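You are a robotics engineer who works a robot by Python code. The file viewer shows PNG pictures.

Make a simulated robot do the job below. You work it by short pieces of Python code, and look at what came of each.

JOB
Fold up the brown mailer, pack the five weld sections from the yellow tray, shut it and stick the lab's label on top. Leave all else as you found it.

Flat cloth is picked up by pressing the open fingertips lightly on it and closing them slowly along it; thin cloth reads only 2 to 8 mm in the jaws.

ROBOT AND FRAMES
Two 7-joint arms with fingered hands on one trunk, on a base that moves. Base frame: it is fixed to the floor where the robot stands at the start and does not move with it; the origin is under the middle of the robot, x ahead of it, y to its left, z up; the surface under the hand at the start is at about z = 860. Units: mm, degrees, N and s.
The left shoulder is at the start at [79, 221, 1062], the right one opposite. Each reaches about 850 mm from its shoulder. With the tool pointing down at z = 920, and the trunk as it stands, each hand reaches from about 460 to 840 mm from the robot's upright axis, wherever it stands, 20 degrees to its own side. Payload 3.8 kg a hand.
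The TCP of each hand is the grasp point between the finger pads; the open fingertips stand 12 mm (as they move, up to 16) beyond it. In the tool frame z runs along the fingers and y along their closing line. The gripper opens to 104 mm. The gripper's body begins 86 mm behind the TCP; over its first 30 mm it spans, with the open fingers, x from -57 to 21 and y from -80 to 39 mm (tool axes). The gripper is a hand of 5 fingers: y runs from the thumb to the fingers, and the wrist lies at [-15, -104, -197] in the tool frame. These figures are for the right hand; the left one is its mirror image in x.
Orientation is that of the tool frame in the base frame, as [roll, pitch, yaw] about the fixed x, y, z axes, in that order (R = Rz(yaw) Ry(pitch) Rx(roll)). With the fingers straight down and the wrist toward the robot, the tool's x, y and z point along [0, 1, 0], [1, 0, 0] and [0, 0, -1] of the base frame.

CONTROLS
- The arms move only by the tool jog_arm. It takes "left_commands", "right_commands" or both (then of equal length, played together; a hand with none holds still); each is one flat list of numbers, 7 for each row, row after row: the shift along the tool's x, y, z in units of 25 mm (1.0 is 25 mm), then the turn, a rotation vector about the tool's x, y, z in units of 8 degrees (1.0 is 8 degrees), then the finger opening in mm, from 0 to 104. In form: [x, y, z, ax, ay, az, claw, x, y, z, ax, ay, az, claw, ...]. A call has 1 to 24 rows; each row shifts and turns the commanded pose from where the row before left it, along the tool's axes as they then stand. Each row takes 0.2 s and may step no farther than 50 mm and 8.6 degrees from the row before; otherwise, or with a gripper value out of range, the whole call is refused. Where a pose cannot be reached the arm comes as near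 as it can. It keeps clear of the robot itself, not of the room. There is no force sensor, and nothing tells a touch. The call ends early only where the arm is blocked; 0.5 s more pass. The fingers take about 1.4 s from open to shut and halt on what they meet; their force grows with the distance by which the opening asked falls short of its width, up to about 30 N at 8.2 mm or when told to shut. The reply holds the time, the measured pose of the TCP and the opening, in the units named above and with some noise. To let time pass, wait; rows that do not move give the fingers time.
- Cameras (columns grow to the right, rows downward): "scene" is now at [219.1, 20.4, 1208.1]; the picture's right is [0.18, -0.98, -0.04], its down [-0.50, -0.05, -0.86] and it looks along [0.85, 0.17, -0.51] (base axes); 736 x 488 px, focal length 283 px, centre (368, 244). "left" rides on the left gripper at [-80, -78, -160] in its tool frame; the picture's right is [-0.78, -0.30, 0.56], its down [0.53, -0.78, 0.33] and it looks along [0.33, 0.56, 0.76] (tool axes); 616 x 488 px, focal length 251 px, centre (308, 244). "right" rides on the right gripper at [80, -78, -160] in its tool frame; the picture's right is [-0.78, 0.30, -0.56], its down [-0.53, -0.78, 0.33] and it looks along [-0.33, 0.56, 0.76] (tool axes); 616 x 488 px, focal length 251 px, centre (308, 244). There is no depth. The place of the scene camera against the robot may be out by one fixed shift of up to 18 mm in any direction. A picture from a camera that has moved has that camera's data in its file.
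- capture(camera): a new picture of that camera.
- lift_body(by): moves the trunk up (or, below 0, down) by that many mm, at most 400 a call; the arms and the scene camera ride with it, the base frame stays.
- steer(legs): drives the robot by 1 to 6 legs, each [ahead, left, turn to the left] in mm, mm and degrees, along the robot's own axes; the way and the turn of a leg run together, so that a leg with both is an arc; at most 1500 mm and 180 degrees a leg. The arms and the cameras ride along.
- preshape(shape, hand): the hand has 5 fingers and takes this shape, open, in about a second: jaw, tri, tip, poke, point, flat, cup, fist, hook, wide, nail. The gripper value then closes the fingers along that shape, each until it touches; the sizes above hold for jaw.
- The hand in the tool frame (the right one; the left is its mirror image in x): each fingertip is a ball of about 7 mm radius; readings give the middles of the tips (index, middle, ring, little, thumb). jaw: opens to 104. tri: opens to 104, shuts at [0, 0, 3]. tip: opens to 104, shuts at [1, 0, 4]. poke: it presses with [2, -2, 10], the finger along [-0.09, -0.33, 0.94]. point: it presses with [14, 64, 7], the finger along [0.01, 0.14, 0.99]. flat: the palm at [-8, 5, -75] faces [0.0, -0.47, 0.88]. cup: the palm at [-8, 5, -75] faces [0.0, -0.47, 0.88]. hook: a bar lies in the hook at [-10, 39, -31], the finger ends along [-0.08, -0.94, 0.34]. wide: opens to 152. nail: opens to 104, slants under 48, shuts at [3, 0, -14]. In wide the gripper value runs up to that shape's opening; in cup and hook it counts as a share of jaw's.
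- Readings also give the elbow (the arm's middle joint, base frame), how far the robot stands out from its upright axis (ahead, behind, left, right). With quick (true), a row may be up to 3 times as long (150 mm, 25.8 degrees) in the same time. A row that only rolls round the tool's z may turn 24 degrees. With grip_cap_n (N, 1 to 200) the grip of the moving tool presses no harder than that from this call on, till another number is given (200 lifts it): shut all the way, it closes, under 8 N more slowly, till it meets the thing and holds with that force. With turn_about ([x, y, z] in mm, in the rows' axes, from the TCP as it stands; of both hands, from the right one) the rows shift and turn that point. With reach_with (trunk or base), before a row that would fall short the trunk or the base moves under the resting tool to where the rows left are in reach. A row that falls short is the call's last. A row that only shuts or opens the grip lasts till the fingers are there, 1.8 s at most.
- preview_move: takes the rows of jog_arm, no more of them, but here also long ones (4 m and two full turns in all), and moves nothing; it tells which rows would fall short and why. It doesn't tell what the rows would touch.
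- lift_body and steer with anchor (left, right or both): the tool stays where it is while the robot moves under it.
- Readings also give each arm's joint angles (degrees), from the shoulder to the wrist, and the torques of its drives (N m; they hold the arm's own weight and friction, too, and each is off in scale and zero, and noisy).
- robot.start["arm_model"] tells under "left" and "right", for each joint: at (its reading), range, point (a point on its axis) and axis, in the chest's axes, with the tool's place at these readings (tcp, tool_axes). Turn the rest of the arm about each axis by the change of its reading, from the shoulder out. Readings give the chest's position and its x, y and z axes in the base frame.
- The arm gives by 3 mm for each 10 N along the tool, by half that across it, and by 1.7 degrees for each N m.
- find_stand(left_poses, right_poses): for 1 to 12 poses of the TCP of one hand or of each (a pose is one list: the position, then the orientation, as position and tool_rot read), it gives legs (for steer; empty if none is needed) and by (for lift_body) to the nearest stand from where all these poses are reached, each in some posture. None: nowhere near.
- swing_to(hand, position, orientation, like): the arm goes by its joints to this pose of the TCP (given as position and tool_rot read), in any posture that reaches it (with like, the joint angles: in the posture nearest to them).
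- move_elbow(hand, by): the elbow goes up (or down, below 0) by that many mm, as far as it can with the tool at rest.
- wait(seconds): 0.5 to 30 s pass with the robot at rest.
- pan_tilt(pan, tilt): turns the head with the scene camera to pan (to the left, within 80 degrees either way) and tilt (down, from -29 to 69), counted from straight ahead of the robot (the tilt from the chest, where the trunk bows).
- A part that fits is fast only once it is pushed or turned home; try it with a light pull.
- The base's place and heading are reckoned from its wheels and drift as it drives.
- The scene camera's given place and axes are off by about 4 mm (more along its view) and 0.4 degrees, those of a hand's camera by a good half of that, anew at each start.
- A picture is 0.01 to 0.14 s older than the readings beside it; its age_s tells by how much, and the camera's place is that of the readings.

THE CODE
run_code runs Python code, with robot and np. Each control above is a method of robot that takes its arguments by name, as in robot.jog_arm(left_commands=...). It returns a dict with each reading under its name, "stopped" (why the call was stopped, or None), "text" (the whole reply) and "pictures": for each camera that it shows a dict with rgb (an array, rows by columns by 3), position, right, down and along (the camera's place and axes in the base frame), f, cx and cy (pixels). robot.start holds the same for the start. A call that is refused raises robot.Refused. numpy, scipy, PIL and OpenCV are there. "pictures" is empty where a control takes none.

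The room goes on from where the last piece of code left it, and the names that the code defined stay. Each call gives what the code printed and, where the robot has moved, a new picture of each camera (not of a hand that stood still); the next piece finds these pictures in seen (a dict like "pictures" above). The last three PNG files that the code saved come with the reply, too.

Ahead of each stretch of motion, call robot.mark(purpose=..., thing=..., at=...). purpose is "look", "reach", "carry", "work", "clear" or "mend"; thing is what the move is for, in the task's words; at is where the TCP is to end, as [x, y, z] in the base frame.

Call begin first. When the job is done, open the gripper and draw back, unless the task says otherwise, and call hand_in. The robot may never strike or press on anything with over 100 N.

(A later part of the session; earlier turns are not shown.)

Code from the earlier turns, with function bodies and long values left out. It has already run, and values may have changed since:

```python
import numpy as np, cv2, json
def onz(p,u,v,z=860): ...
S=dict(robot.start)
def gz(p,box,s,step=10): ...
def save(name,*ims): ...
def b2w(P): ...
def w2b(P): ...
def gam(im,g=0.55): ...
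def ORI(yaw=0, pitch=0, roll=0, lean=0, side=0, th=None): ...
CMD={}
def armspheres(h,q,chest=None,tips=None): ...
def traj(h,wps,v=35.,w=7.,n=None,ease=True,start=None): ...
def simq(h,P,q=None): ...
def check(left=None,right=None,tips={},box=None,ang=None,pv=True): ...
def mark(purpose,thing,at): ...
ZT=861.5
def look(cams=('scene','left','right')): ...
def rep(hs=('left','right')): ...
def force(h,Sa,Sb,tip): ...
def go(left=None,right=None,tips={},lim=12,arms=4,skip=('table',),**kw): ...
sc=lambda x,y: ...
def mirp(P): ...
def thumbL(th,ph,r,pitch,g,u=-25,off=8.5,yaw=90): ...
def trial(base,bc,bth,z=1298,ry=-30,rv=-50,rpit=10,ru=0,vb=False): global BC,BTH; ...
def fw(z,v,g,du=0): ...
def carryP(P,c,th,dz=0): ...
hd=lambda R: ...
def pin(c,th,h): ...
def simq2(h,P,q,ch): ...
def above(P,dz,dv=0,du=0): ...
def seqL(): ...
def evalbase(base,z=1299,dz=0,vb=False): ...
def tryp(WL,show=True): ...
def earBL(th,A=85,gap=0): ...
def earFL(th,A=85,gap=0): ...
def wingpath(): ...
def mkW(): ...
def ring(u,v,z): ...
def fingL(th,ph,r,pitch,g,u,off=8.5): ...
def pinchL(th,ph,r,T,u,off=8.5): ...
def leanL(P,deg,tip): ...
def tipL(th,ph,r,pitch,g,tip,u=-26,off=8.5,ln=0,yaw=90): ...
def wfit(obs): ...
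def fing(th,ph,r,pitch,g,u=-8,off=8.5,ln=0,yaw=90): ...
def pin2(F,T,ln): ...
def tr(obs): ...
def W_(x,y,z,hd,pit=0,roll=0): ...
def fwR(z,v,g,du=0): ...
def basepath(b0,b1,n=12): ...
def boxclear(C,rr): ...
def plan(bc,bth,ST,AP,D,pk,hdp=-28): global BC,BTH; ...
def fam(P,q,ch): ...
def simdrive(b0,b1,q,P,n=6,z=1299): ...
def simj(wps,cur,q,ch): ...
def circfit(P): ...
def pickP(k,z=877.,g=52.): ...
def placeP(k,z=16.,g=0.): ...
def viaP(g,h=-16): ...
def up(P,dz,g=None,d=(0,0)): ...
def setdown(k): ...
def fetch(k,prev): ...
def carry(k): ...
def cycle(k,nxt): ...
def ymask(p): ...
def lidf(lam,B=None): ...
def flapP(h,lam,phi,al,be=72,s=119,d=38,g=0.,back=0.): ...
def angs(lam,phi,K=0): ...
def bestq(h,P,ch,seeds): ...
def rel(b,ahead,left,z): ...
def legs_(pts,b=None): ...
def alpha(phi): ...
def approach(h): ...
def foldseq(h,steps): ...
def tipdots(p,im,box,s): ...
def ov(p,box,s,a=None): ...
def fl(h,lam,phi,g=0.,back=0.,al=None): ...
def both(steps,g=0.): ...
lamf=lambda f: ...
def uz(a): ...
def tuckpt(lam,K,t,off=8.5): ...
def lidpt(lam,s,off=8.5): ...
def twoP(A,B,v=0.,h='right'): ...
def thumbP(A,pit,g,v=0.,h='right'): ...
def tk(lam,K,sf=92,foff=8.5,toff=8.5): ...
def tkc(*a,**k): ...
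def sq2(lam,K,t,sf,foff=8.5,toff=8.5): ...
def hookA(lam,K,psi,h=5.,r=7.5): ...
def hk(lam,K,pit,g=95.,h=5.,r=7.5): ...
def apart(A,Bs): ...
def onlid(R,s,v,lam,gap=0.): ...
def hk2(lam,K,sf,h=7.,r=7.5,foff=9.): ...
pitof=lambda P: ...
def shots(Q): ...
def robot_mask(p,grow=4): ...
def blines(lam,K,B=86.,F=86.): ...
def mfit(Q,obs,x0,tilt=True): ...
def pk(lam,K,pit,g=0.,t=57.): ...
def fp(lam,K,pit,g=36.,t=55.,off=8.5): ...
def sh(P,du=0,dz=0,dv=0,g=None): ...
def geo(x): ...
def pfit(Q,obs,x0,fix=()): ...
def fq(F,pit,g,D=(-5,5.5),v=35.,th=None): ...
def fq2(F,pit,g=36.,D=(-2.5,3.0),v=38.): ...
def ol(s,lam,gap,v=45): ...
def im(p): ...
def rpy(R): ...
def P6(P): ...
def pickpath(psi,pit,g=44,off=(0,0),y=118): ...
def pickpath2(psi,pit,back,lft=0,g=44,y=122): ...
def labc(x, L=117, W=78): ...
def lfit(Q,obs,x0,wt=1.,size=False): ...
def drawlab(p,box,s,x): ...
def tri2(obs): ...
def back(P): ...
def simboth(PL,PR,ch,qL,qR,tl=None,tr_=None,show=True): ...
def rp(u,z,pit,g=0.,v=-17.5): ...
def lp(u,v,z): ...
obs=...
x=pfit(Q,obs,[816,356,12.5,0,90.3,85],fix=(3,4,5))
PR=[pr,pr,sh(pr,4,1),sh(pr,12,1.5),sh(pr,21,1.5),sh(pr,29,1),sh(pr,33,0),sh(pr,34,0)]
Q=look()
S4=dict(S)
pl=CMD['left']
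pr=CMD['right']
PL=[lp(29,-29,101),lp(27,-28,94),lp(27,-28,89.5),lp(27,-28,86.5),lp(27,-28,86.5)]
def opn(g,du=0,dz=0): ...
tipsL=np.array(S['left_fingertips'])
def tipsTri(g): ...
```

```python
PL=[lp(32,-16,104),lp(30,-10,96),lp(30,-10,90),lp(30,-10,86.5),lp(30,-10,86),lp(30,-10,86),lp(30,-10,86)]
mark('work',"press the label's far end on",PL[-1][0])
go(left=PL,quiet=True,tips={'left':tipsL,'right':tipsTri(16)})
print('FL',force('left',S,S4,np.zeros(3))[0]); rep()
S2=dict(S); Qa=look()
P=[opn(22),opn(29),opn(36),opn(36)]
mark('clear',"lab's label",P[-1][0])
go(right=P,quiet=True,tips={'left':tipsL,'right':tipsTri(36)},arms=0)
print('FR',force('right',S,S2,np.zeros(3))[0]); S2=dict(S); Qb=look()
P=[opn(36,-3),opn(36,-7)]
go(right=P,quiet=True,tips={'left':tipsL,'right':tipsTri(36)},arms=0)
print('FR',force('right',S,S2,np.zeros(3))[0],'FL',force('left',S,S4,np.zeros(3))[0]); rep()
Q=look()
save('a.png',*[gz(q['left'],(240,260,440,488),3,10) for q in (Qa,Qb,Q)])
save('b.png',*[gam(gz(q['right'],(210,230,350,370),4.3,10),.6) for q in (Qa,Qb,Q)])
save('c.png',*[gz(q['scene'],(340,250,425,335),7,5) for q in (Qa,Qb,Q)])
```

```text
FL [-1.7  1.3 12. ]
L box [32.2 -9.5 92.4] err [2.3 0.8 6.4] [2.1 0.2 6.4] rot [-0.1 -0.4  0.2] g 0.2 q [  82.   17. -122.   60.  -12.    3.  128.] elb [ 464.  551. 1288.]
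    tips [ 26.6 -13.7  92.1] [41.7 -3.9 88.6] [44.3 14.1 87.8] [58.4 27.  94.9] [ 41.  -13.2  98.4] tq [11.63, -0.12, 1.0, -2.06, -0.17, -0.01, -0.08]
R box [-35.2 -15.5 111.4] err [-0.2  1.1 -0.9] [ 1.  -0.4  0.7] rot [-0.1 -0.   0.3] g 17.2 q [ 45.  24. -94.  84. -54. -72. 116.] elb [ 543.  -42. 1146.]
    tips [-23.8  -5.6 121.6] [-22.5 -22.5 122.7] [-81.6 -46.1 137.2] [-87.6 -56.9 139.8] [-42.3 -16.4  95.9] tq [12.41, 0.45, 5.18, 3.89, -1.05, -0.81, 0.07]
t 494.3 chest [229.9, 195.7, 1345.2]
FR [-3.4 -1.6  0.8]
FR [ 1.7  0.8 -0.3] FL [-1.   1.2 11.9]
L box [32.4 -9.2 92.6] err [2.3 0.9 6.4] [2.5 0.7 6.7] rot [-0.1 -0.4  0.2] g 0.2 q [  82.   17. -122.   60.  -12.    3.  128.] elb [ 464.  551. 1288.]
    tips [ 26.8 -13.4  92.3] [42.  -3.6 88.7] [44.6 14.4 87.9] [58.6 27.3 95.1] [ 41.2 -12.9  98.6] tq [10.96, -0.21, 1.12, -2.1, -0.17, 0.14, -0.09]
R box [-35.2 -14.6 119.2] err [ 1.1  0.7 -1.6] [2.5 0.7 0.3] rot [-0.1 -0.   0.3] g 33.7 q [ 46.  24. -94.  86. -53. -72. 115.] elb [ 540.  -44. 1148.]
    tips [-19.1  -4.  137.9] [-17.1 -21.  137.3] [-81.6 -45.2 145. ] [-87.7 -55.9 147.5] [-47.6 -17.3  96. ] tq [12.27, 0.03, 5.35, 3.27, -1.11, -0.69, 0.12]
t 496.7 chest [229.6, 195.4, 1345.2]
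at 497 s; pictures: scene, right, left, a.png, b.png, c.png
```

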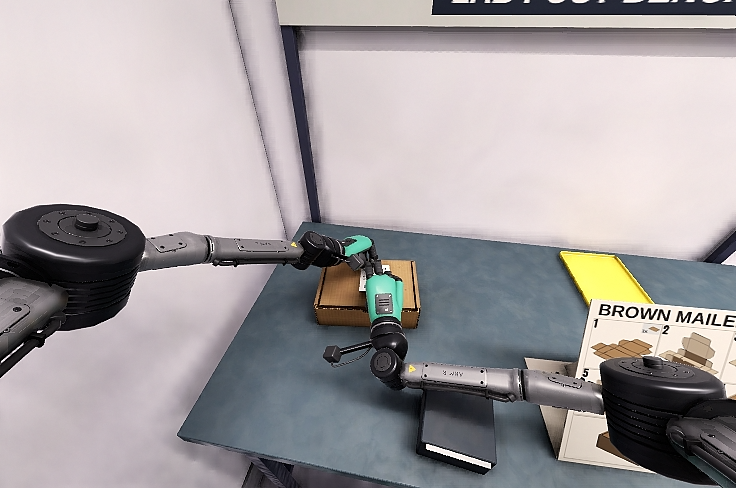

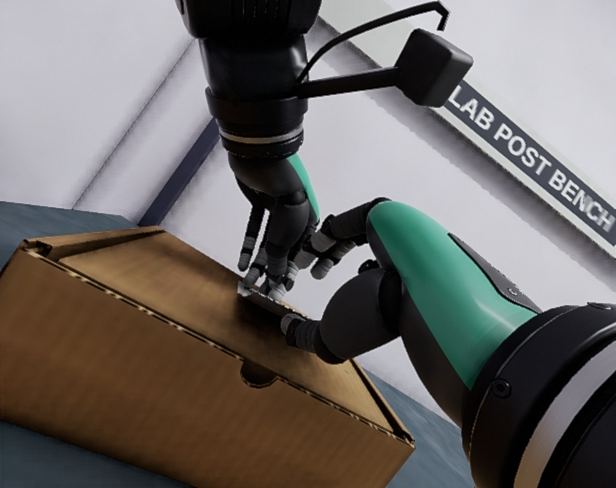

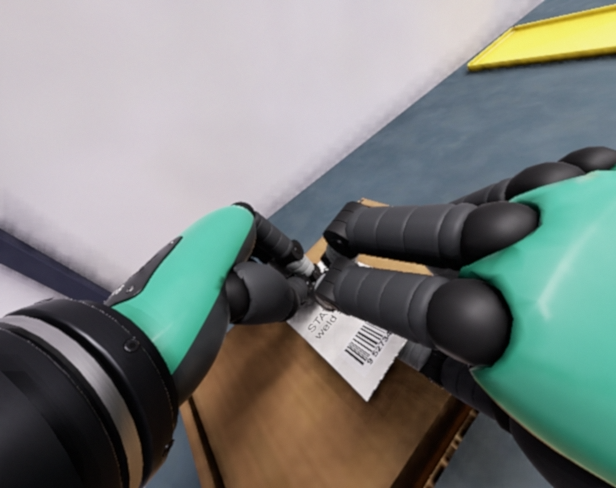

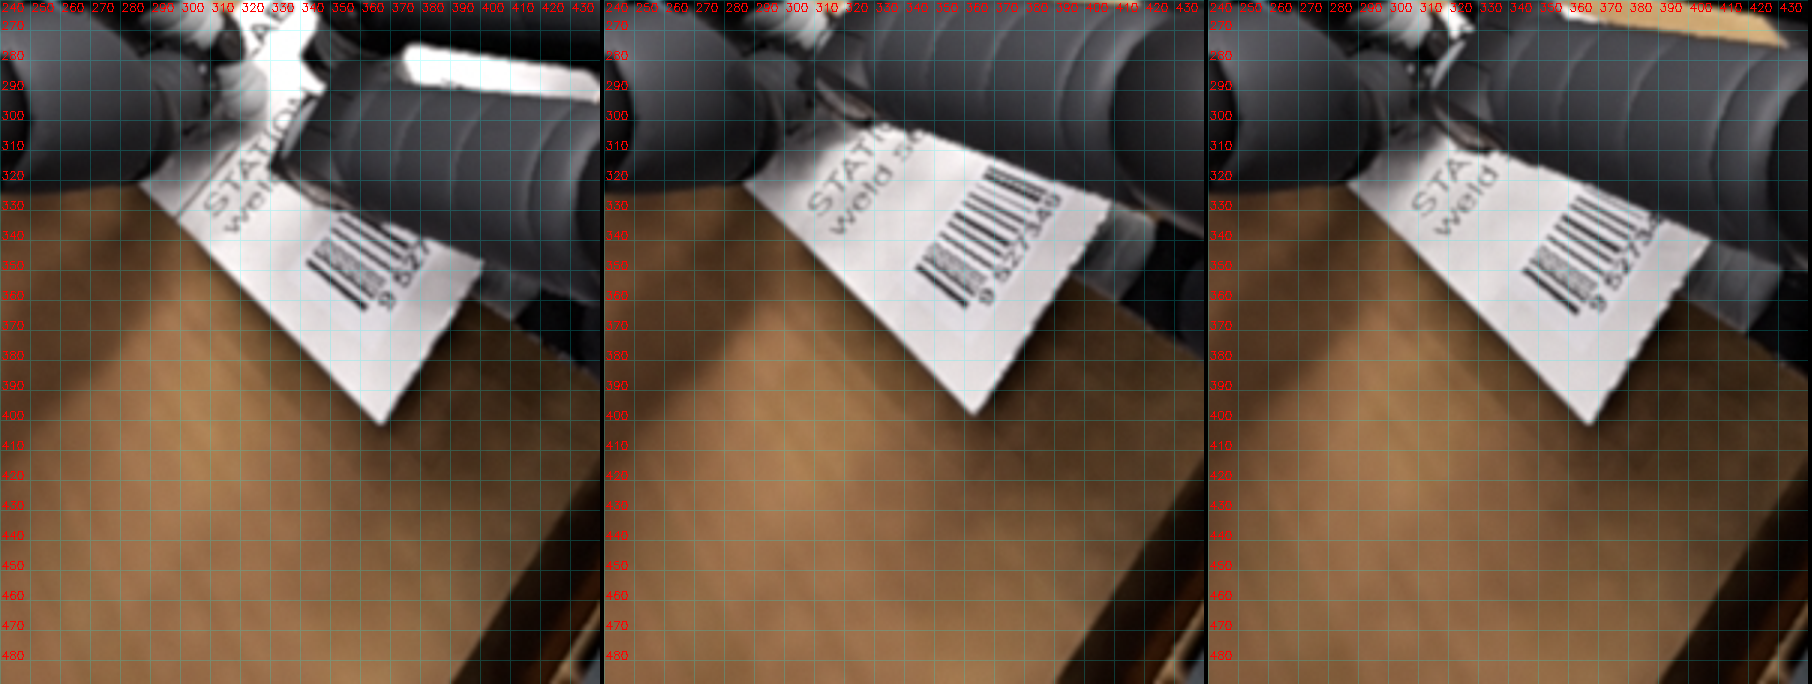

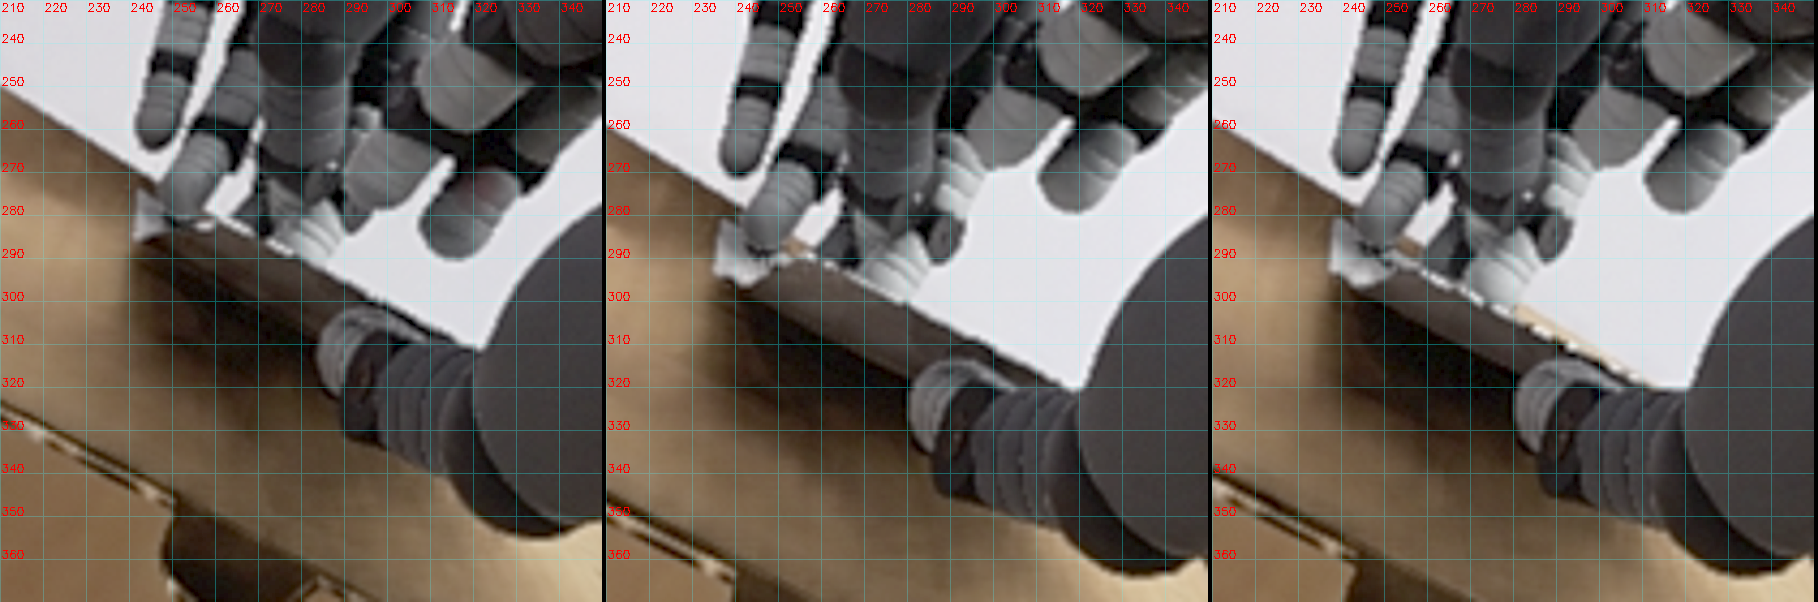

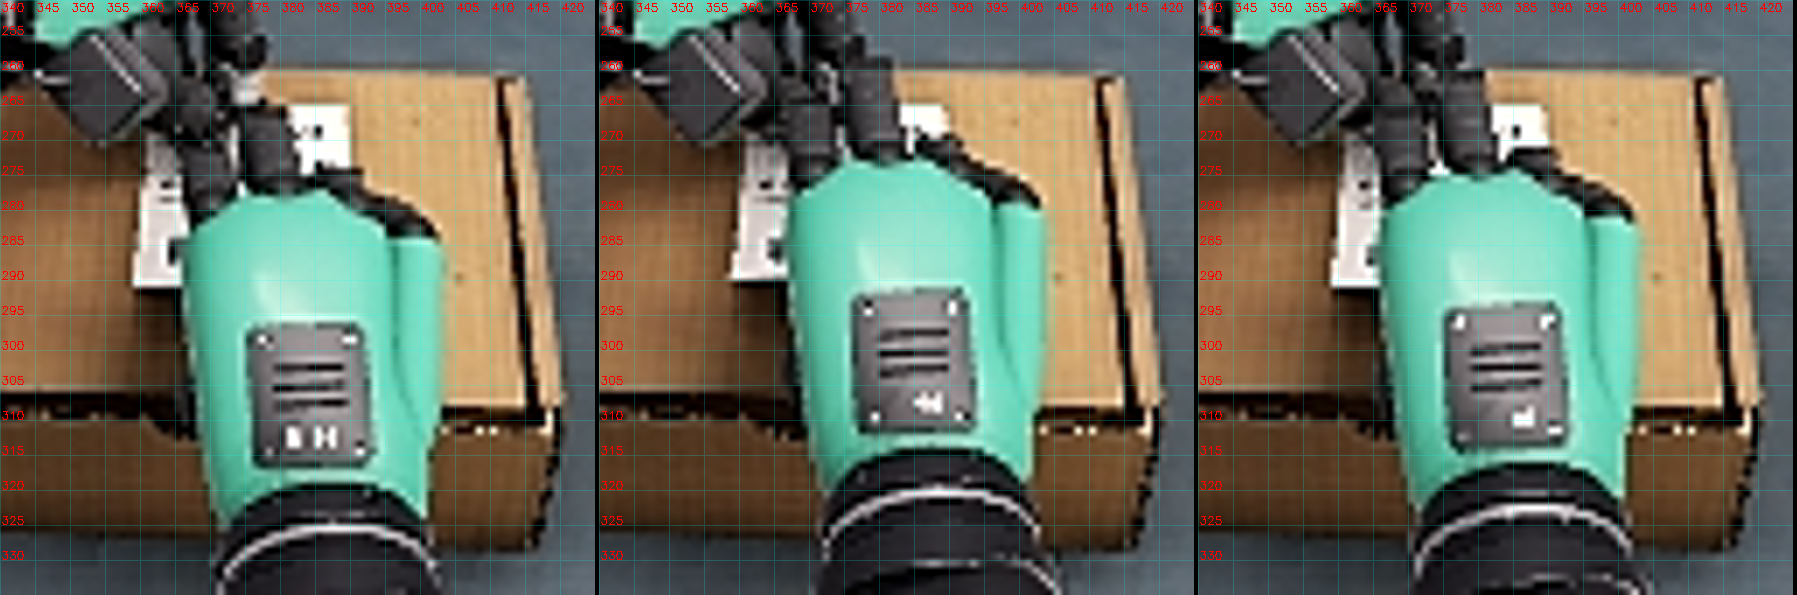

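```python
P=[opn(36,-11),opn(36,-16),opn(36,-22,1)]
mark('clear',"lab's label",P[-1][0])
go(right=P,quiet=True,tips={'left':tipsL,'right':tipsTri(36)},arms=0)
print('FR',force('right',S,S2,np.zeros(3))[0],'FL',force('left',S,S4,np.zeros(3))[0]); rep()
Q=look()
save('a.png',gz(Q['left'],(240,240,480,488),3.4,10),gam(gz(Q['right'],(190,230,350,370),6,10),.6))
```

```text
FR [ 1.4  0.8 -0.1] FL [-1.7  1.7 12.4]
L box [32.4 -9.2 92.6] err [2.3 0.9 6.4] [2.5 0.7 6.7] rot [-0.1 -0.4  0.2] g 0.2 q [  82.   17. -122.   60.  -12.    3.  128.] elb [ 464.  551. 1288.]
    tips [ 26.8 -13.4  92.3] [42.  -3.6 88.7] [44.6 14.4 87.9] [58.6 27.3 95.1] [ 41.2 -12.9  98.6] tq [11.16, -0.46, 1.09, -2.0, -0.2, 0.08, -0.09]
R box [-51.  -16.1 120.8] err [ 0.1 -1.  -0.3] [ 2.  -0.6  0.3] rot [-0.1  0.1  0.3] g 33.7 q [ 44.  26. -94.  89. -54. -73. 113.] elb [ 539.  -51. 1144.]
    tips [-34.9  -5.6 139.5] [-32.8 -22.5 138.8] [-97.4 -46.7 146.7] [-103.4  -57.5  149.2] [-63.5 -18.8  97.6] tq [12.51, 1.08, 5.64, 3.89, -1.0, -0.66, 0.07]
t 497.7 chest [229.6, 195.4, 1345.2]
at 498 s; pictures: scene, right, a.png
```

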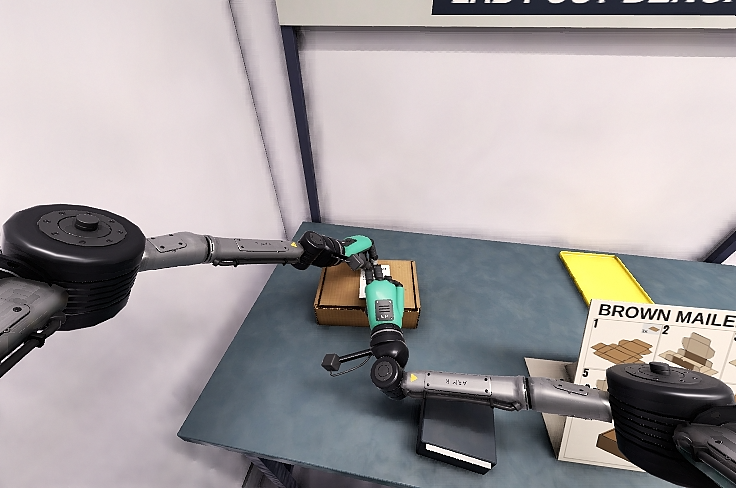

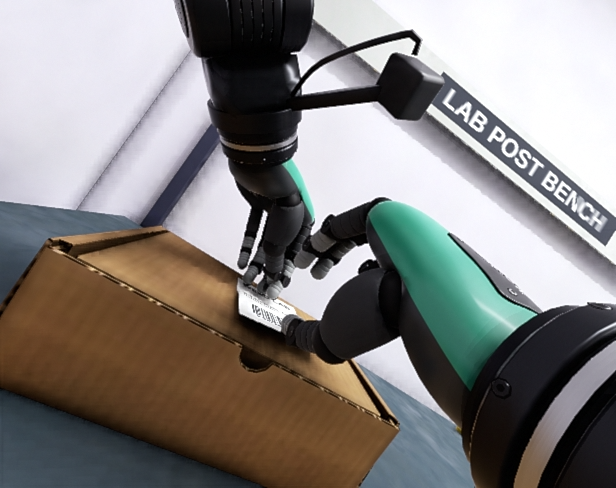

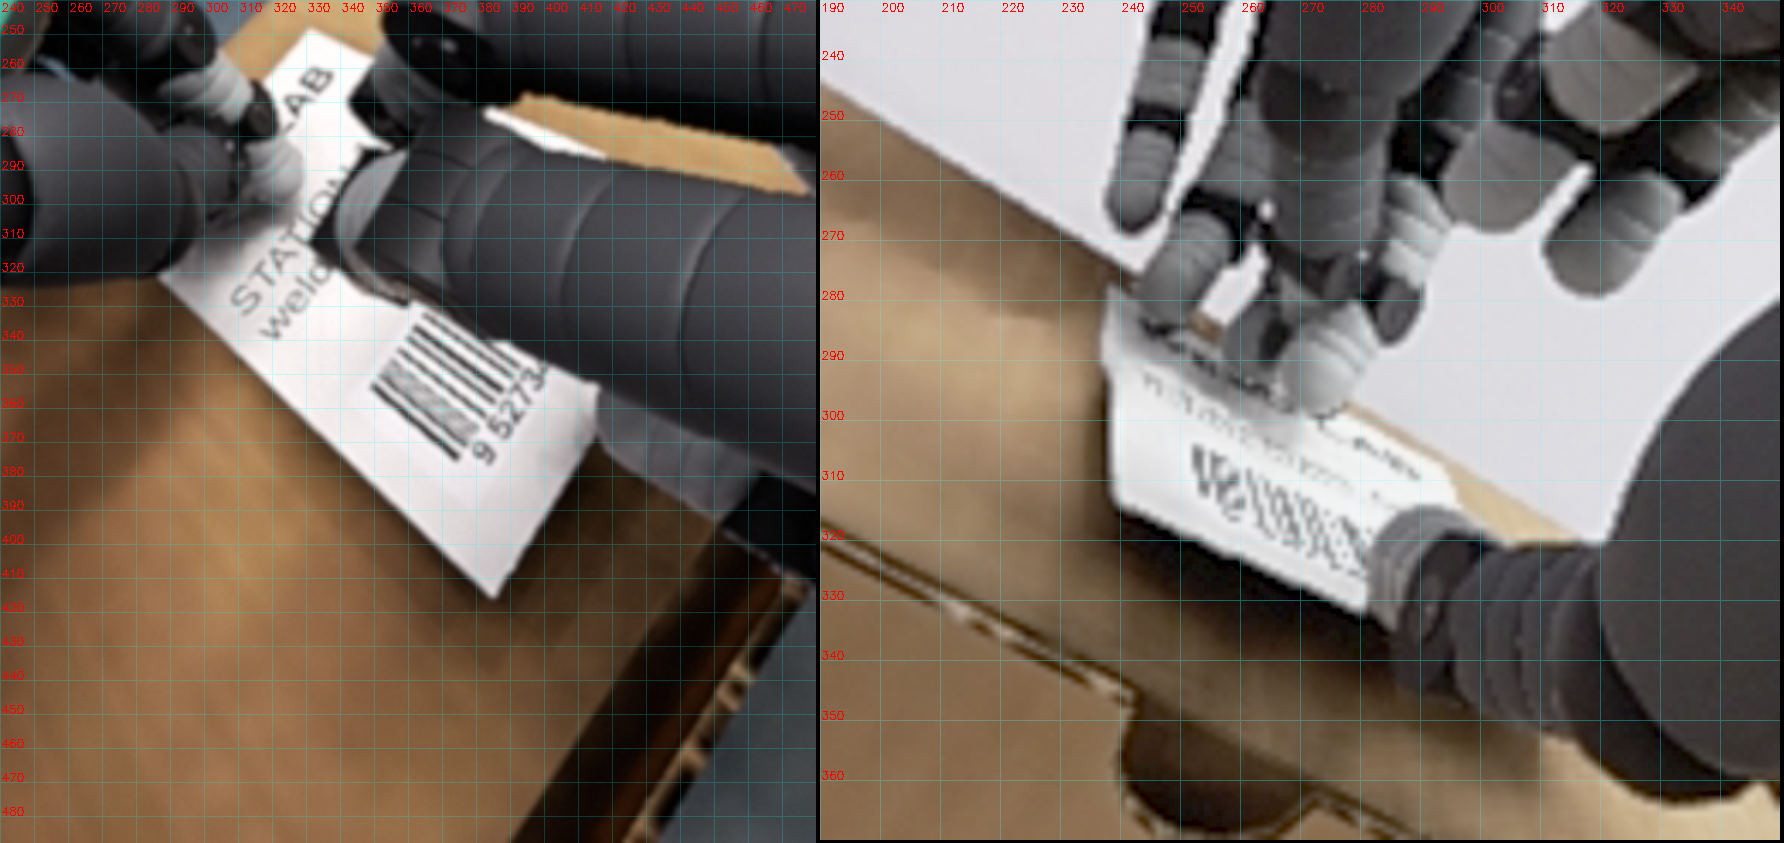

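```python
wp=[opn(36,-36,2),opn(36,-60,12),(b2w([-118,-70,158]),ORI(4,50,0),50.),(b2w([-128,-150,178]),ORI(2,45,0),70.)]
P=traj('right',wp,v=22)
check(right=P,tips={'left':tipsL,'right':tipsTri(60)},box=True,pv=True)
```

```text
right 10 rows; ikerr 0.0 margin [108.  49.  52.  17. 109.  35.  59.] q end [ 44.  58. -92. 127. -41. -76. 104.] elbow [ 509. -197. 1215.]
    {'table': (82, 'thumb', 0), 'printer': (42, 'wrist', 0), 'label': (52, 'wrist', 0), 'card': (103, 'upper', 0), 'wall': (364, 'cam', 0)}
    arms apart (26, 'cam', 'f0', 2)
    box right {'F': (2, 'thumb', 0), 'L': (9, 'thumb', 0), 'K': (9, 'thumb', 0)}
    preview: every row is in reach | right fingertips at the last pose, as now bent (base frame): [[743.0, 194.0, 1054.0], [747.0, 177.0, 1054.0], [689.0, 145.0, 1073.0], [686.0, 133.0, 1077.0], [710.0, 175.0, 1018.0]]
at 498 s; pictures: scene
```

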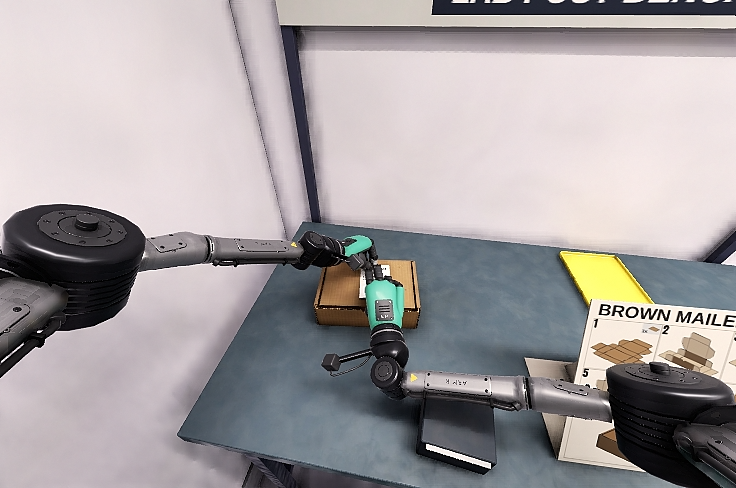

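```python
mark('clear',"lab's label",P[-1][0])
go(right=P,quiet=True,tips={'left':tipsL,'right':tipsTri(40)})
rep()
Q=look()
save('a.png',gz(Q['left'],(240,220,520,488),3.2,10),gz(Q['scene'],(305,235,425,335),8,5))
save('b.png',gam(gz(Q['right'],(0,130,330,400),4,20),.7))
```

```text
L box [32.5 -9.5 92.9] err [2.3 0.9 6.4] [2.8 0.2 7.4] rot [-0.1 -0.4  0.2] g 0.2 q [  82.   17. -122.   60.  -12.    3.  128.] elb [ 464.  551. 1288.]
    tips [ 26.9 -13.7  92.6] [42.1 -3.8 89.1] [44.7 14.1 88.3] [58.8 27.  95.4] [ 41.4 -13.2  98.9] tq [11.07, -0.67, 1.03, -1.82, -0.16, 0.13, -0.09]
R box [-126.4 -150.2  178.5] err [1.3 0.  0.5] [ 1.9 -0.5  0.6] rot [ 0.2 -0.1  0.3] g 70.3 q [ 45.  58. -92. 127. -41. -75. 105.] elb [ 511. -199. 1216.]
    tips [ -93.8 -139.3  205. ] [ -93.5 -157.2  205.9] [-168.9 -177.8  213.1] [-175.  -188.1  216.9] [-153.9 -151.5  147.2] tq [8.42, 4.11, 5.34, 3.87, -1.2, -0.45, 0.15]
t 500.1 chest [229.6, 195.3, 1345.2]
at 500 s; pictures: scene, right, a.png, b.png
```

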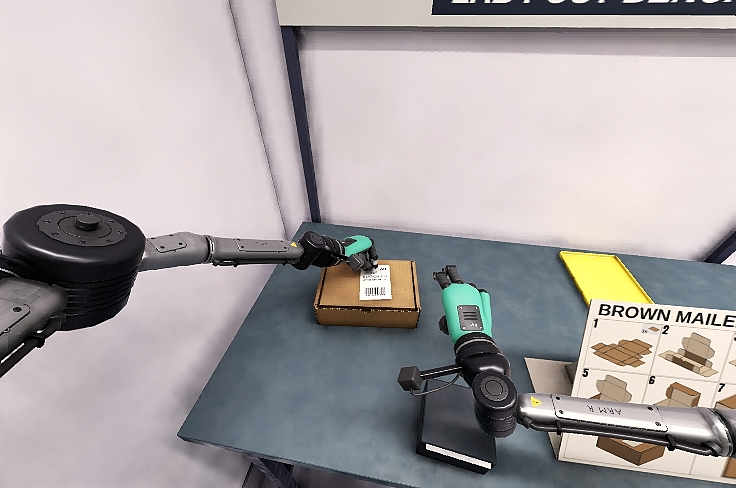

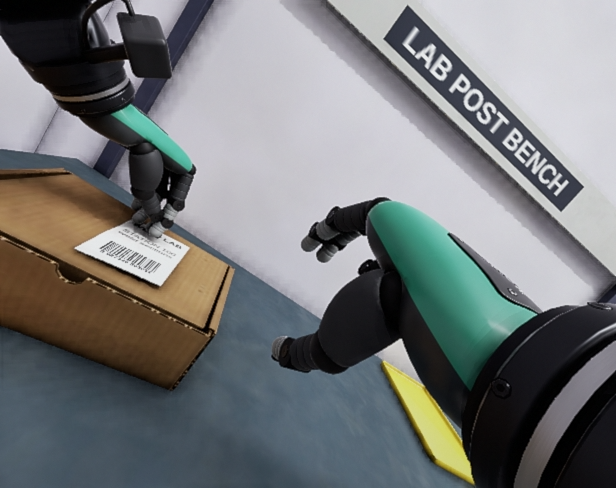

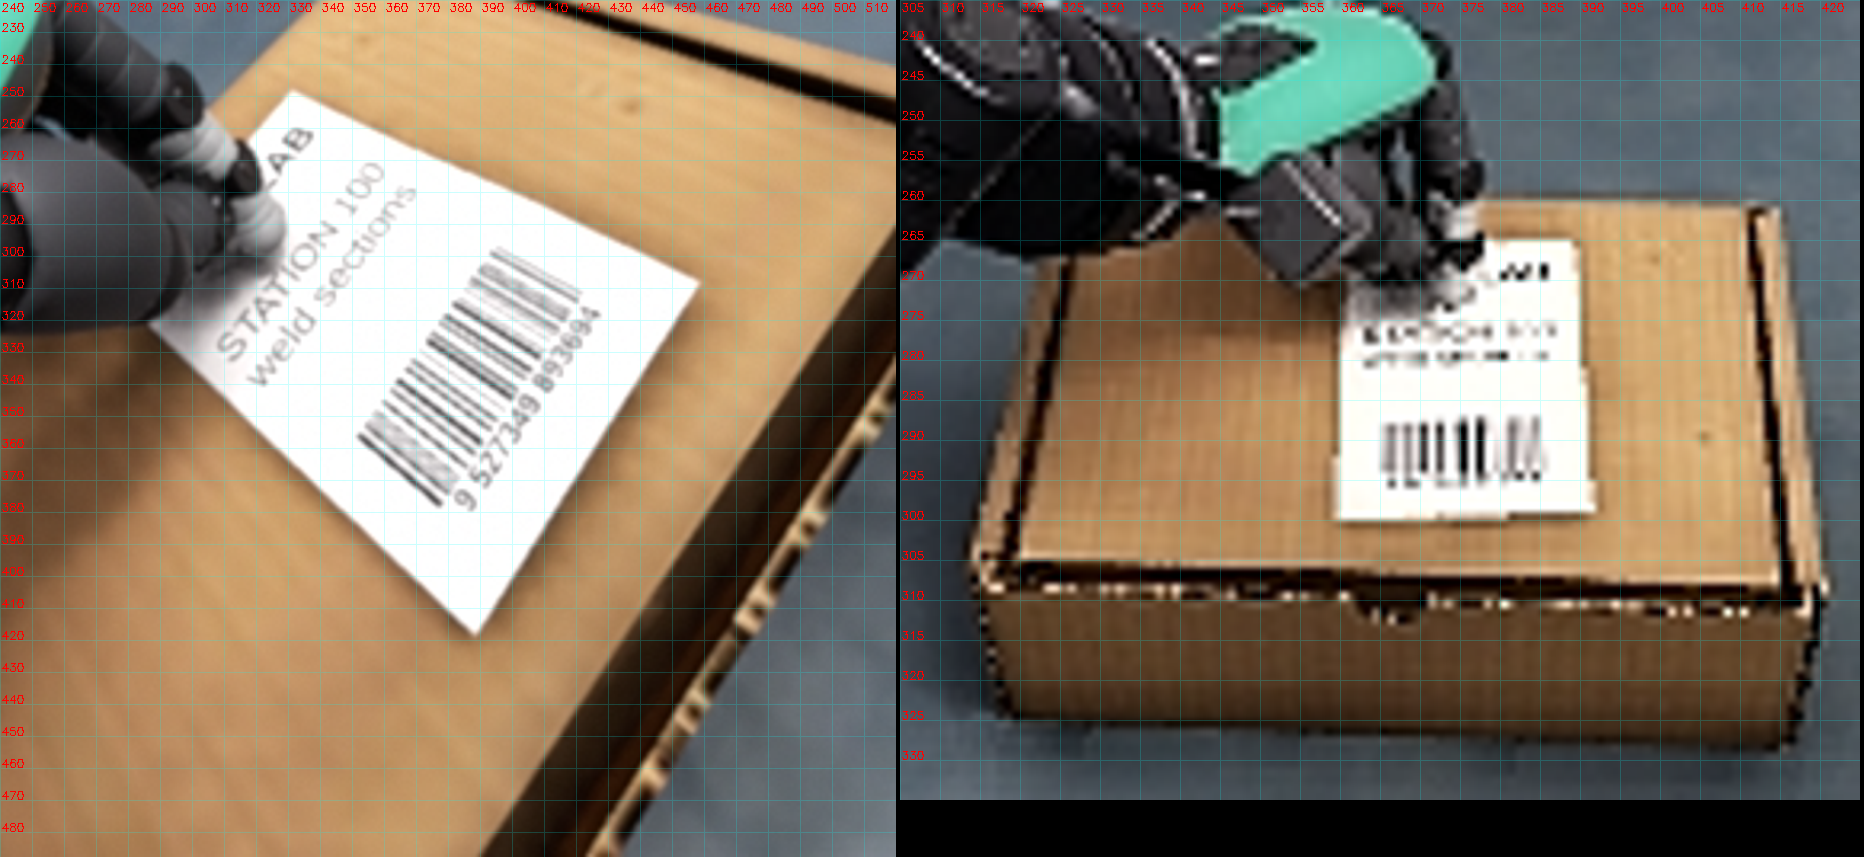

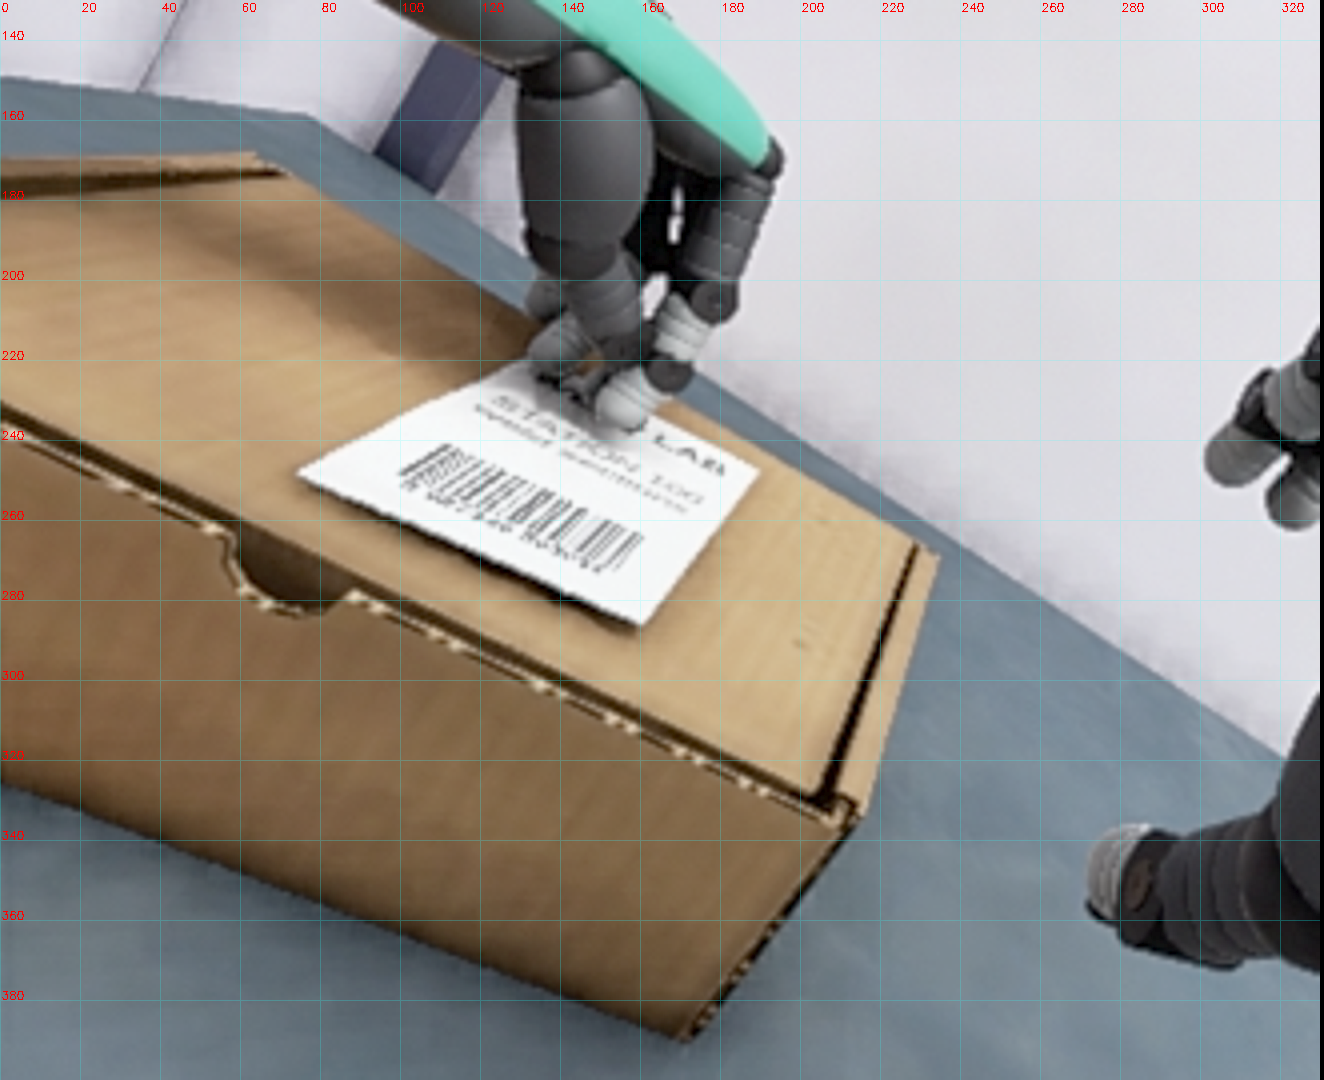

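```python
C={'NL':[(Q['left'],(388.5,419)),(Q['right'],(74,248.3)),(Q['scene'],(359.3,300))],'NR':[(Q['left'],(459,308.5)),(Q['right'],(161,286.3)),(Q['scene'],(392.2,299))],'FR':[(Q['left'],(331.3,247.8)),(Q['right'],(190,247.8)),(Q['scene'],(389.3,264.8))]}
for k,o in C.items():
    X,e=tri2(o); print(k,w2b(X),e)
LID=[(Q['left'],(437.5,253.3)),(Q['right'],(200.5,291.5)),(Q['scene'],(405.5,289.6))]; X,e=tri2(LID); print('spot on lid',w2b(X),e)
tipsL=np.array(S['left_fingertips'])
OFF=np.array([11.,14.7])   # middle of the two pressing tips from the TCP
def pat(u,v,dw=1):
    zc=86.0-(43-u)*0.022
    a=lambda z:lp(u-OFF[0]-2,v-OFF[1],z)
    return [a(98.5),a(zc+3),a(zc)]+[a(zc)]*dw+[a(97)]
spots=[(45,-33),(22,-33),(21,5),(-1,5),(0,-33),(-22,-33),(-23,4),(-46,4),(-44,-34)]
PLall=[sh(CMD['left'],0,11)]+sum([pat(*s) for s in spots],[])
check(left=PLall[::2],tips={'left':tipsL,'right':np.array(S['right_fingertips'])},pv=True)
```

```text
NL [-54.3  18.5  75.3] 1.1
NR [-51.2 -59.5  79.7] 0.8
FR [ 66.1 -54.   78.7] 0.9
spot on lid [-15.9 -94.8  74.7] 1.7
left 23 rows; ikerr 0.0 margin [ 81.  33.  17.  53. 150. 100.  40.] q end [  87.   20. -129.   84.  -10.  -15.  131.] elbow [ 459.  568. 1311.]
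    {'table': (73, 'f2', 19), 'printer': (160, 'f0', 21), 'label': (180, 'cam', 22), 'card': (315, 'cam', 21), 'wall': (70, 'upper', 18)}
    arms apart (85, 'cam', 'cam', 22)
    preview: every row is in reach | left fingertips at the last pose, as now bent (base frame): [[768.0, 290.0, 945.0], [780.0, 302.0, 941.0], [779.0, 320.0, 940.0], [790.0, 336.0, 947.0], [781.0, 293.0, 950.0]]
at 500 s; pictures: scene
```

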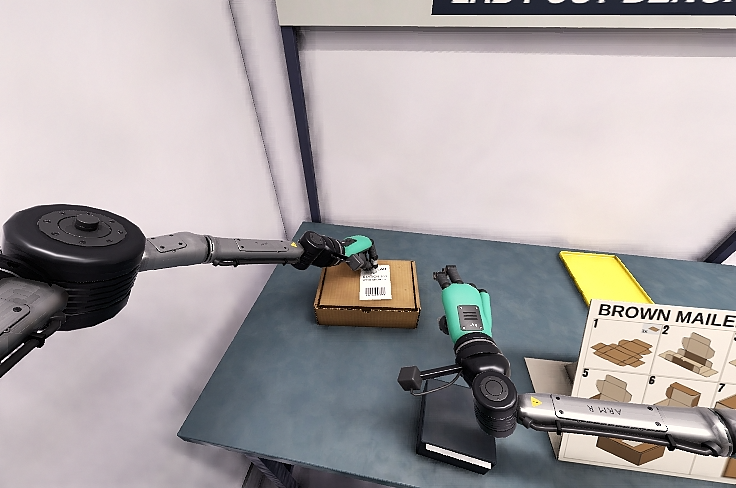

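```python
def pats(spots,prev):
    P=[]
    for u,v in spots:
        zc=86.0-(43-u)*0.024
        a=lambda z,f=1.:lp(prev[0]+(u-prev[0])*f-OFF[0]-2,prev[1]+(v-prev[1])*f-OFF[1],z)
        P+=[a(97,0),a(102,.5),a(96),a(zc+1.5),a(zc),a(zc)]
        prev=(u,v)
    return P
P=pats([(49,-37),(27,-37),(24,1)],(43,4.7))
mark('work',"press the lab's label on",P[-1][0])
go(left=P,quiet=True,tips={'left':tipsL})
print('FL',force('left',S,S4,np.zeros(3))[0]); rep(['left'])
Q=look()
save('a.png',gz(Q['left'],(220,200,500,468),3.2,10),gam(gz(Q['right'],(40,190,240,340),4.5,20),.7))
```

```text
FL [-1.3  1.8 11.1]
L box [ 12.8 -13.   90.7] err [2.2 1.1 5.2] [1.4 0.3 5.1] rot [-0.2 -0.2  0.1] g 0.2 q [  83.   19. -124.   66.   -9.   -1.  126.] elb [ 462.  564. 1295.]
    tips [  7.2 -17.2  90.4] [21.4 -8.2 85.6] [25.  10.6 86. ] [39.1 23.4 93.1] [ 21.6 -16.7  96.6] tq [12.11, -0.5, 1.36, -1.75, -0.05, 0.02, -0.04]
t 503.8 chest [228.9, 194.3, 1343.9]
at 504 s; pictures: scene, left, a.png
```

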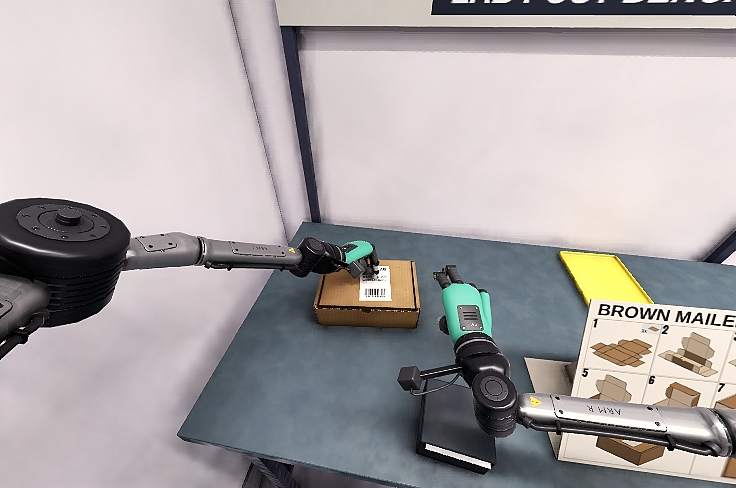

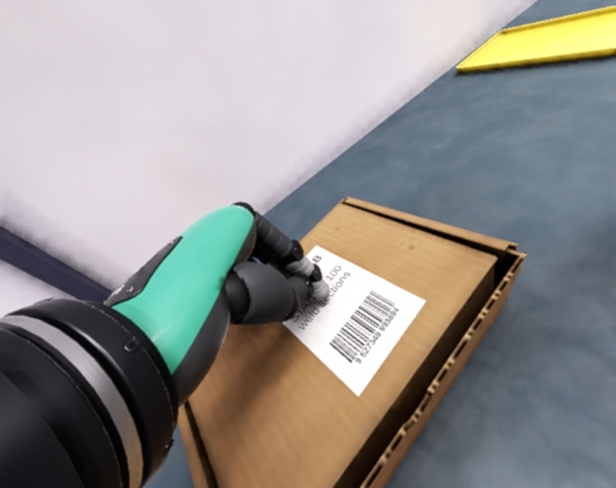

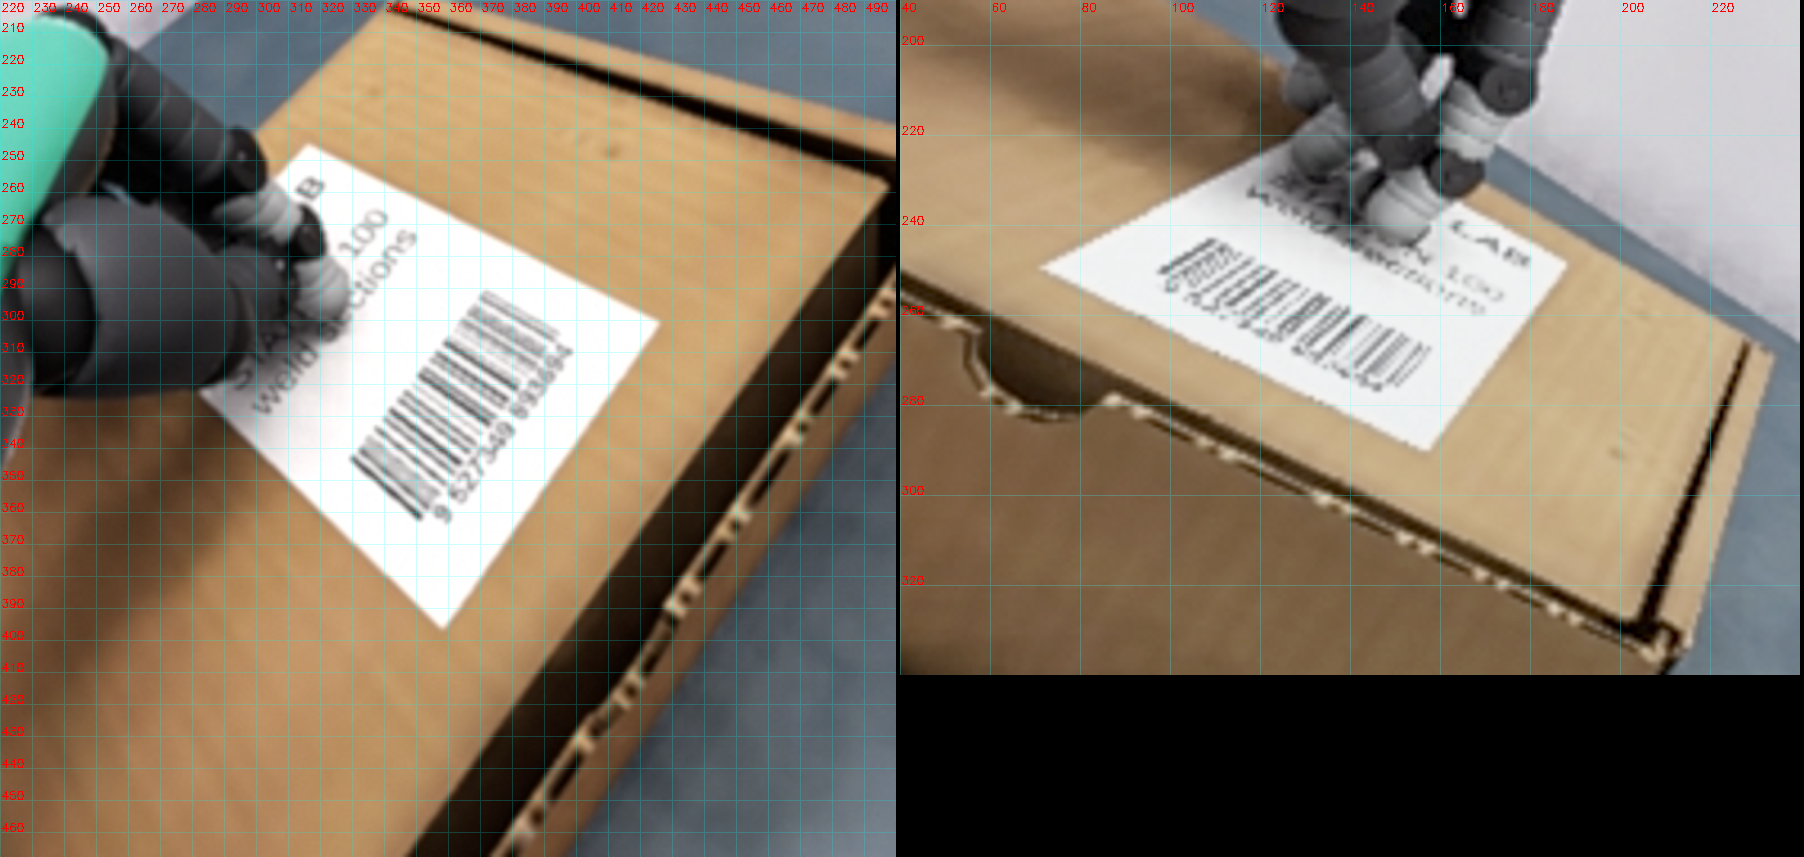

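```python
P=pats([(2,1),(4,-37),(-19,-37),(-21,0)],(24,1))
mark('work',"press the lab's label on",P[-1][0])
go(left=P,quiet=True,tips={'left':tipsL})
print('FL',force('left',S,S4,np.zeros(3))[0]); rep(['left'])
P=pats([(-43,0),(-41,-39)],(-21,0))
mark('work',"press the lab's label on",P[-1][0])
go(left=P,quiet=True,tips={'left':tipsL})
print('FL',force('left',S,S4,np.zeros(3))[0]); rep(['left'])
Q=look()
save('a.png',gz(Q['left'],(200,180,480,448),3.2,10),gam(gz(Q['right'],(40,190,240,340),4.5,20),.7))
```

```text
FL [-2.4  3.3 14.5]
L box [-30.7 -14.7  90.5] err [ 3.  -0.   6.2] [3.6 0.  5.8] rot [-0.1 -0.5  0.1] g 0.2 q [  86.   24. -126.   80.  -13.   -9.  129.] elb [ 450.  586. 1306.]
    tips [-36.3 -18.9  90.2] [-21.3  -9.6  86.4] [-18.5   8.9  85.9] [-4.4 21.7 93.1] [-21.9 -18.4  96.5] tq [10.33, -0.61, 0.51, -1.22, 0.13, 0.13, -0.08]
t 508.9 chest [230.2, 195.8, 1345.9]
FL [-2.4  2.3 13.8]
L box [-51.8 -55.   90. ] err [ 3.  -0.2  6.4] [ 1.5 -2.4  5.7] rot [-0.2 -0.3  0.1] g 0.2 q [  88.   19. -129.   83.   -9.  -15.  130.] elb [ 465.  564. 1311.]
    tips [-58.2 -60.5  89.9] [-44.4 -50.   85.5] [-39.6 -31.4  85.4] [-25.5 -18.6  92.5] [-42.5 -59.4  94.6] tq [10.36, 0.07, 0.68, -1.58, 0.22, 0.03, -0.1]
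t 511.5 chest [229.6, 194.1, 1344.3]
at 511 s; pictures: scene, left, a.png
```

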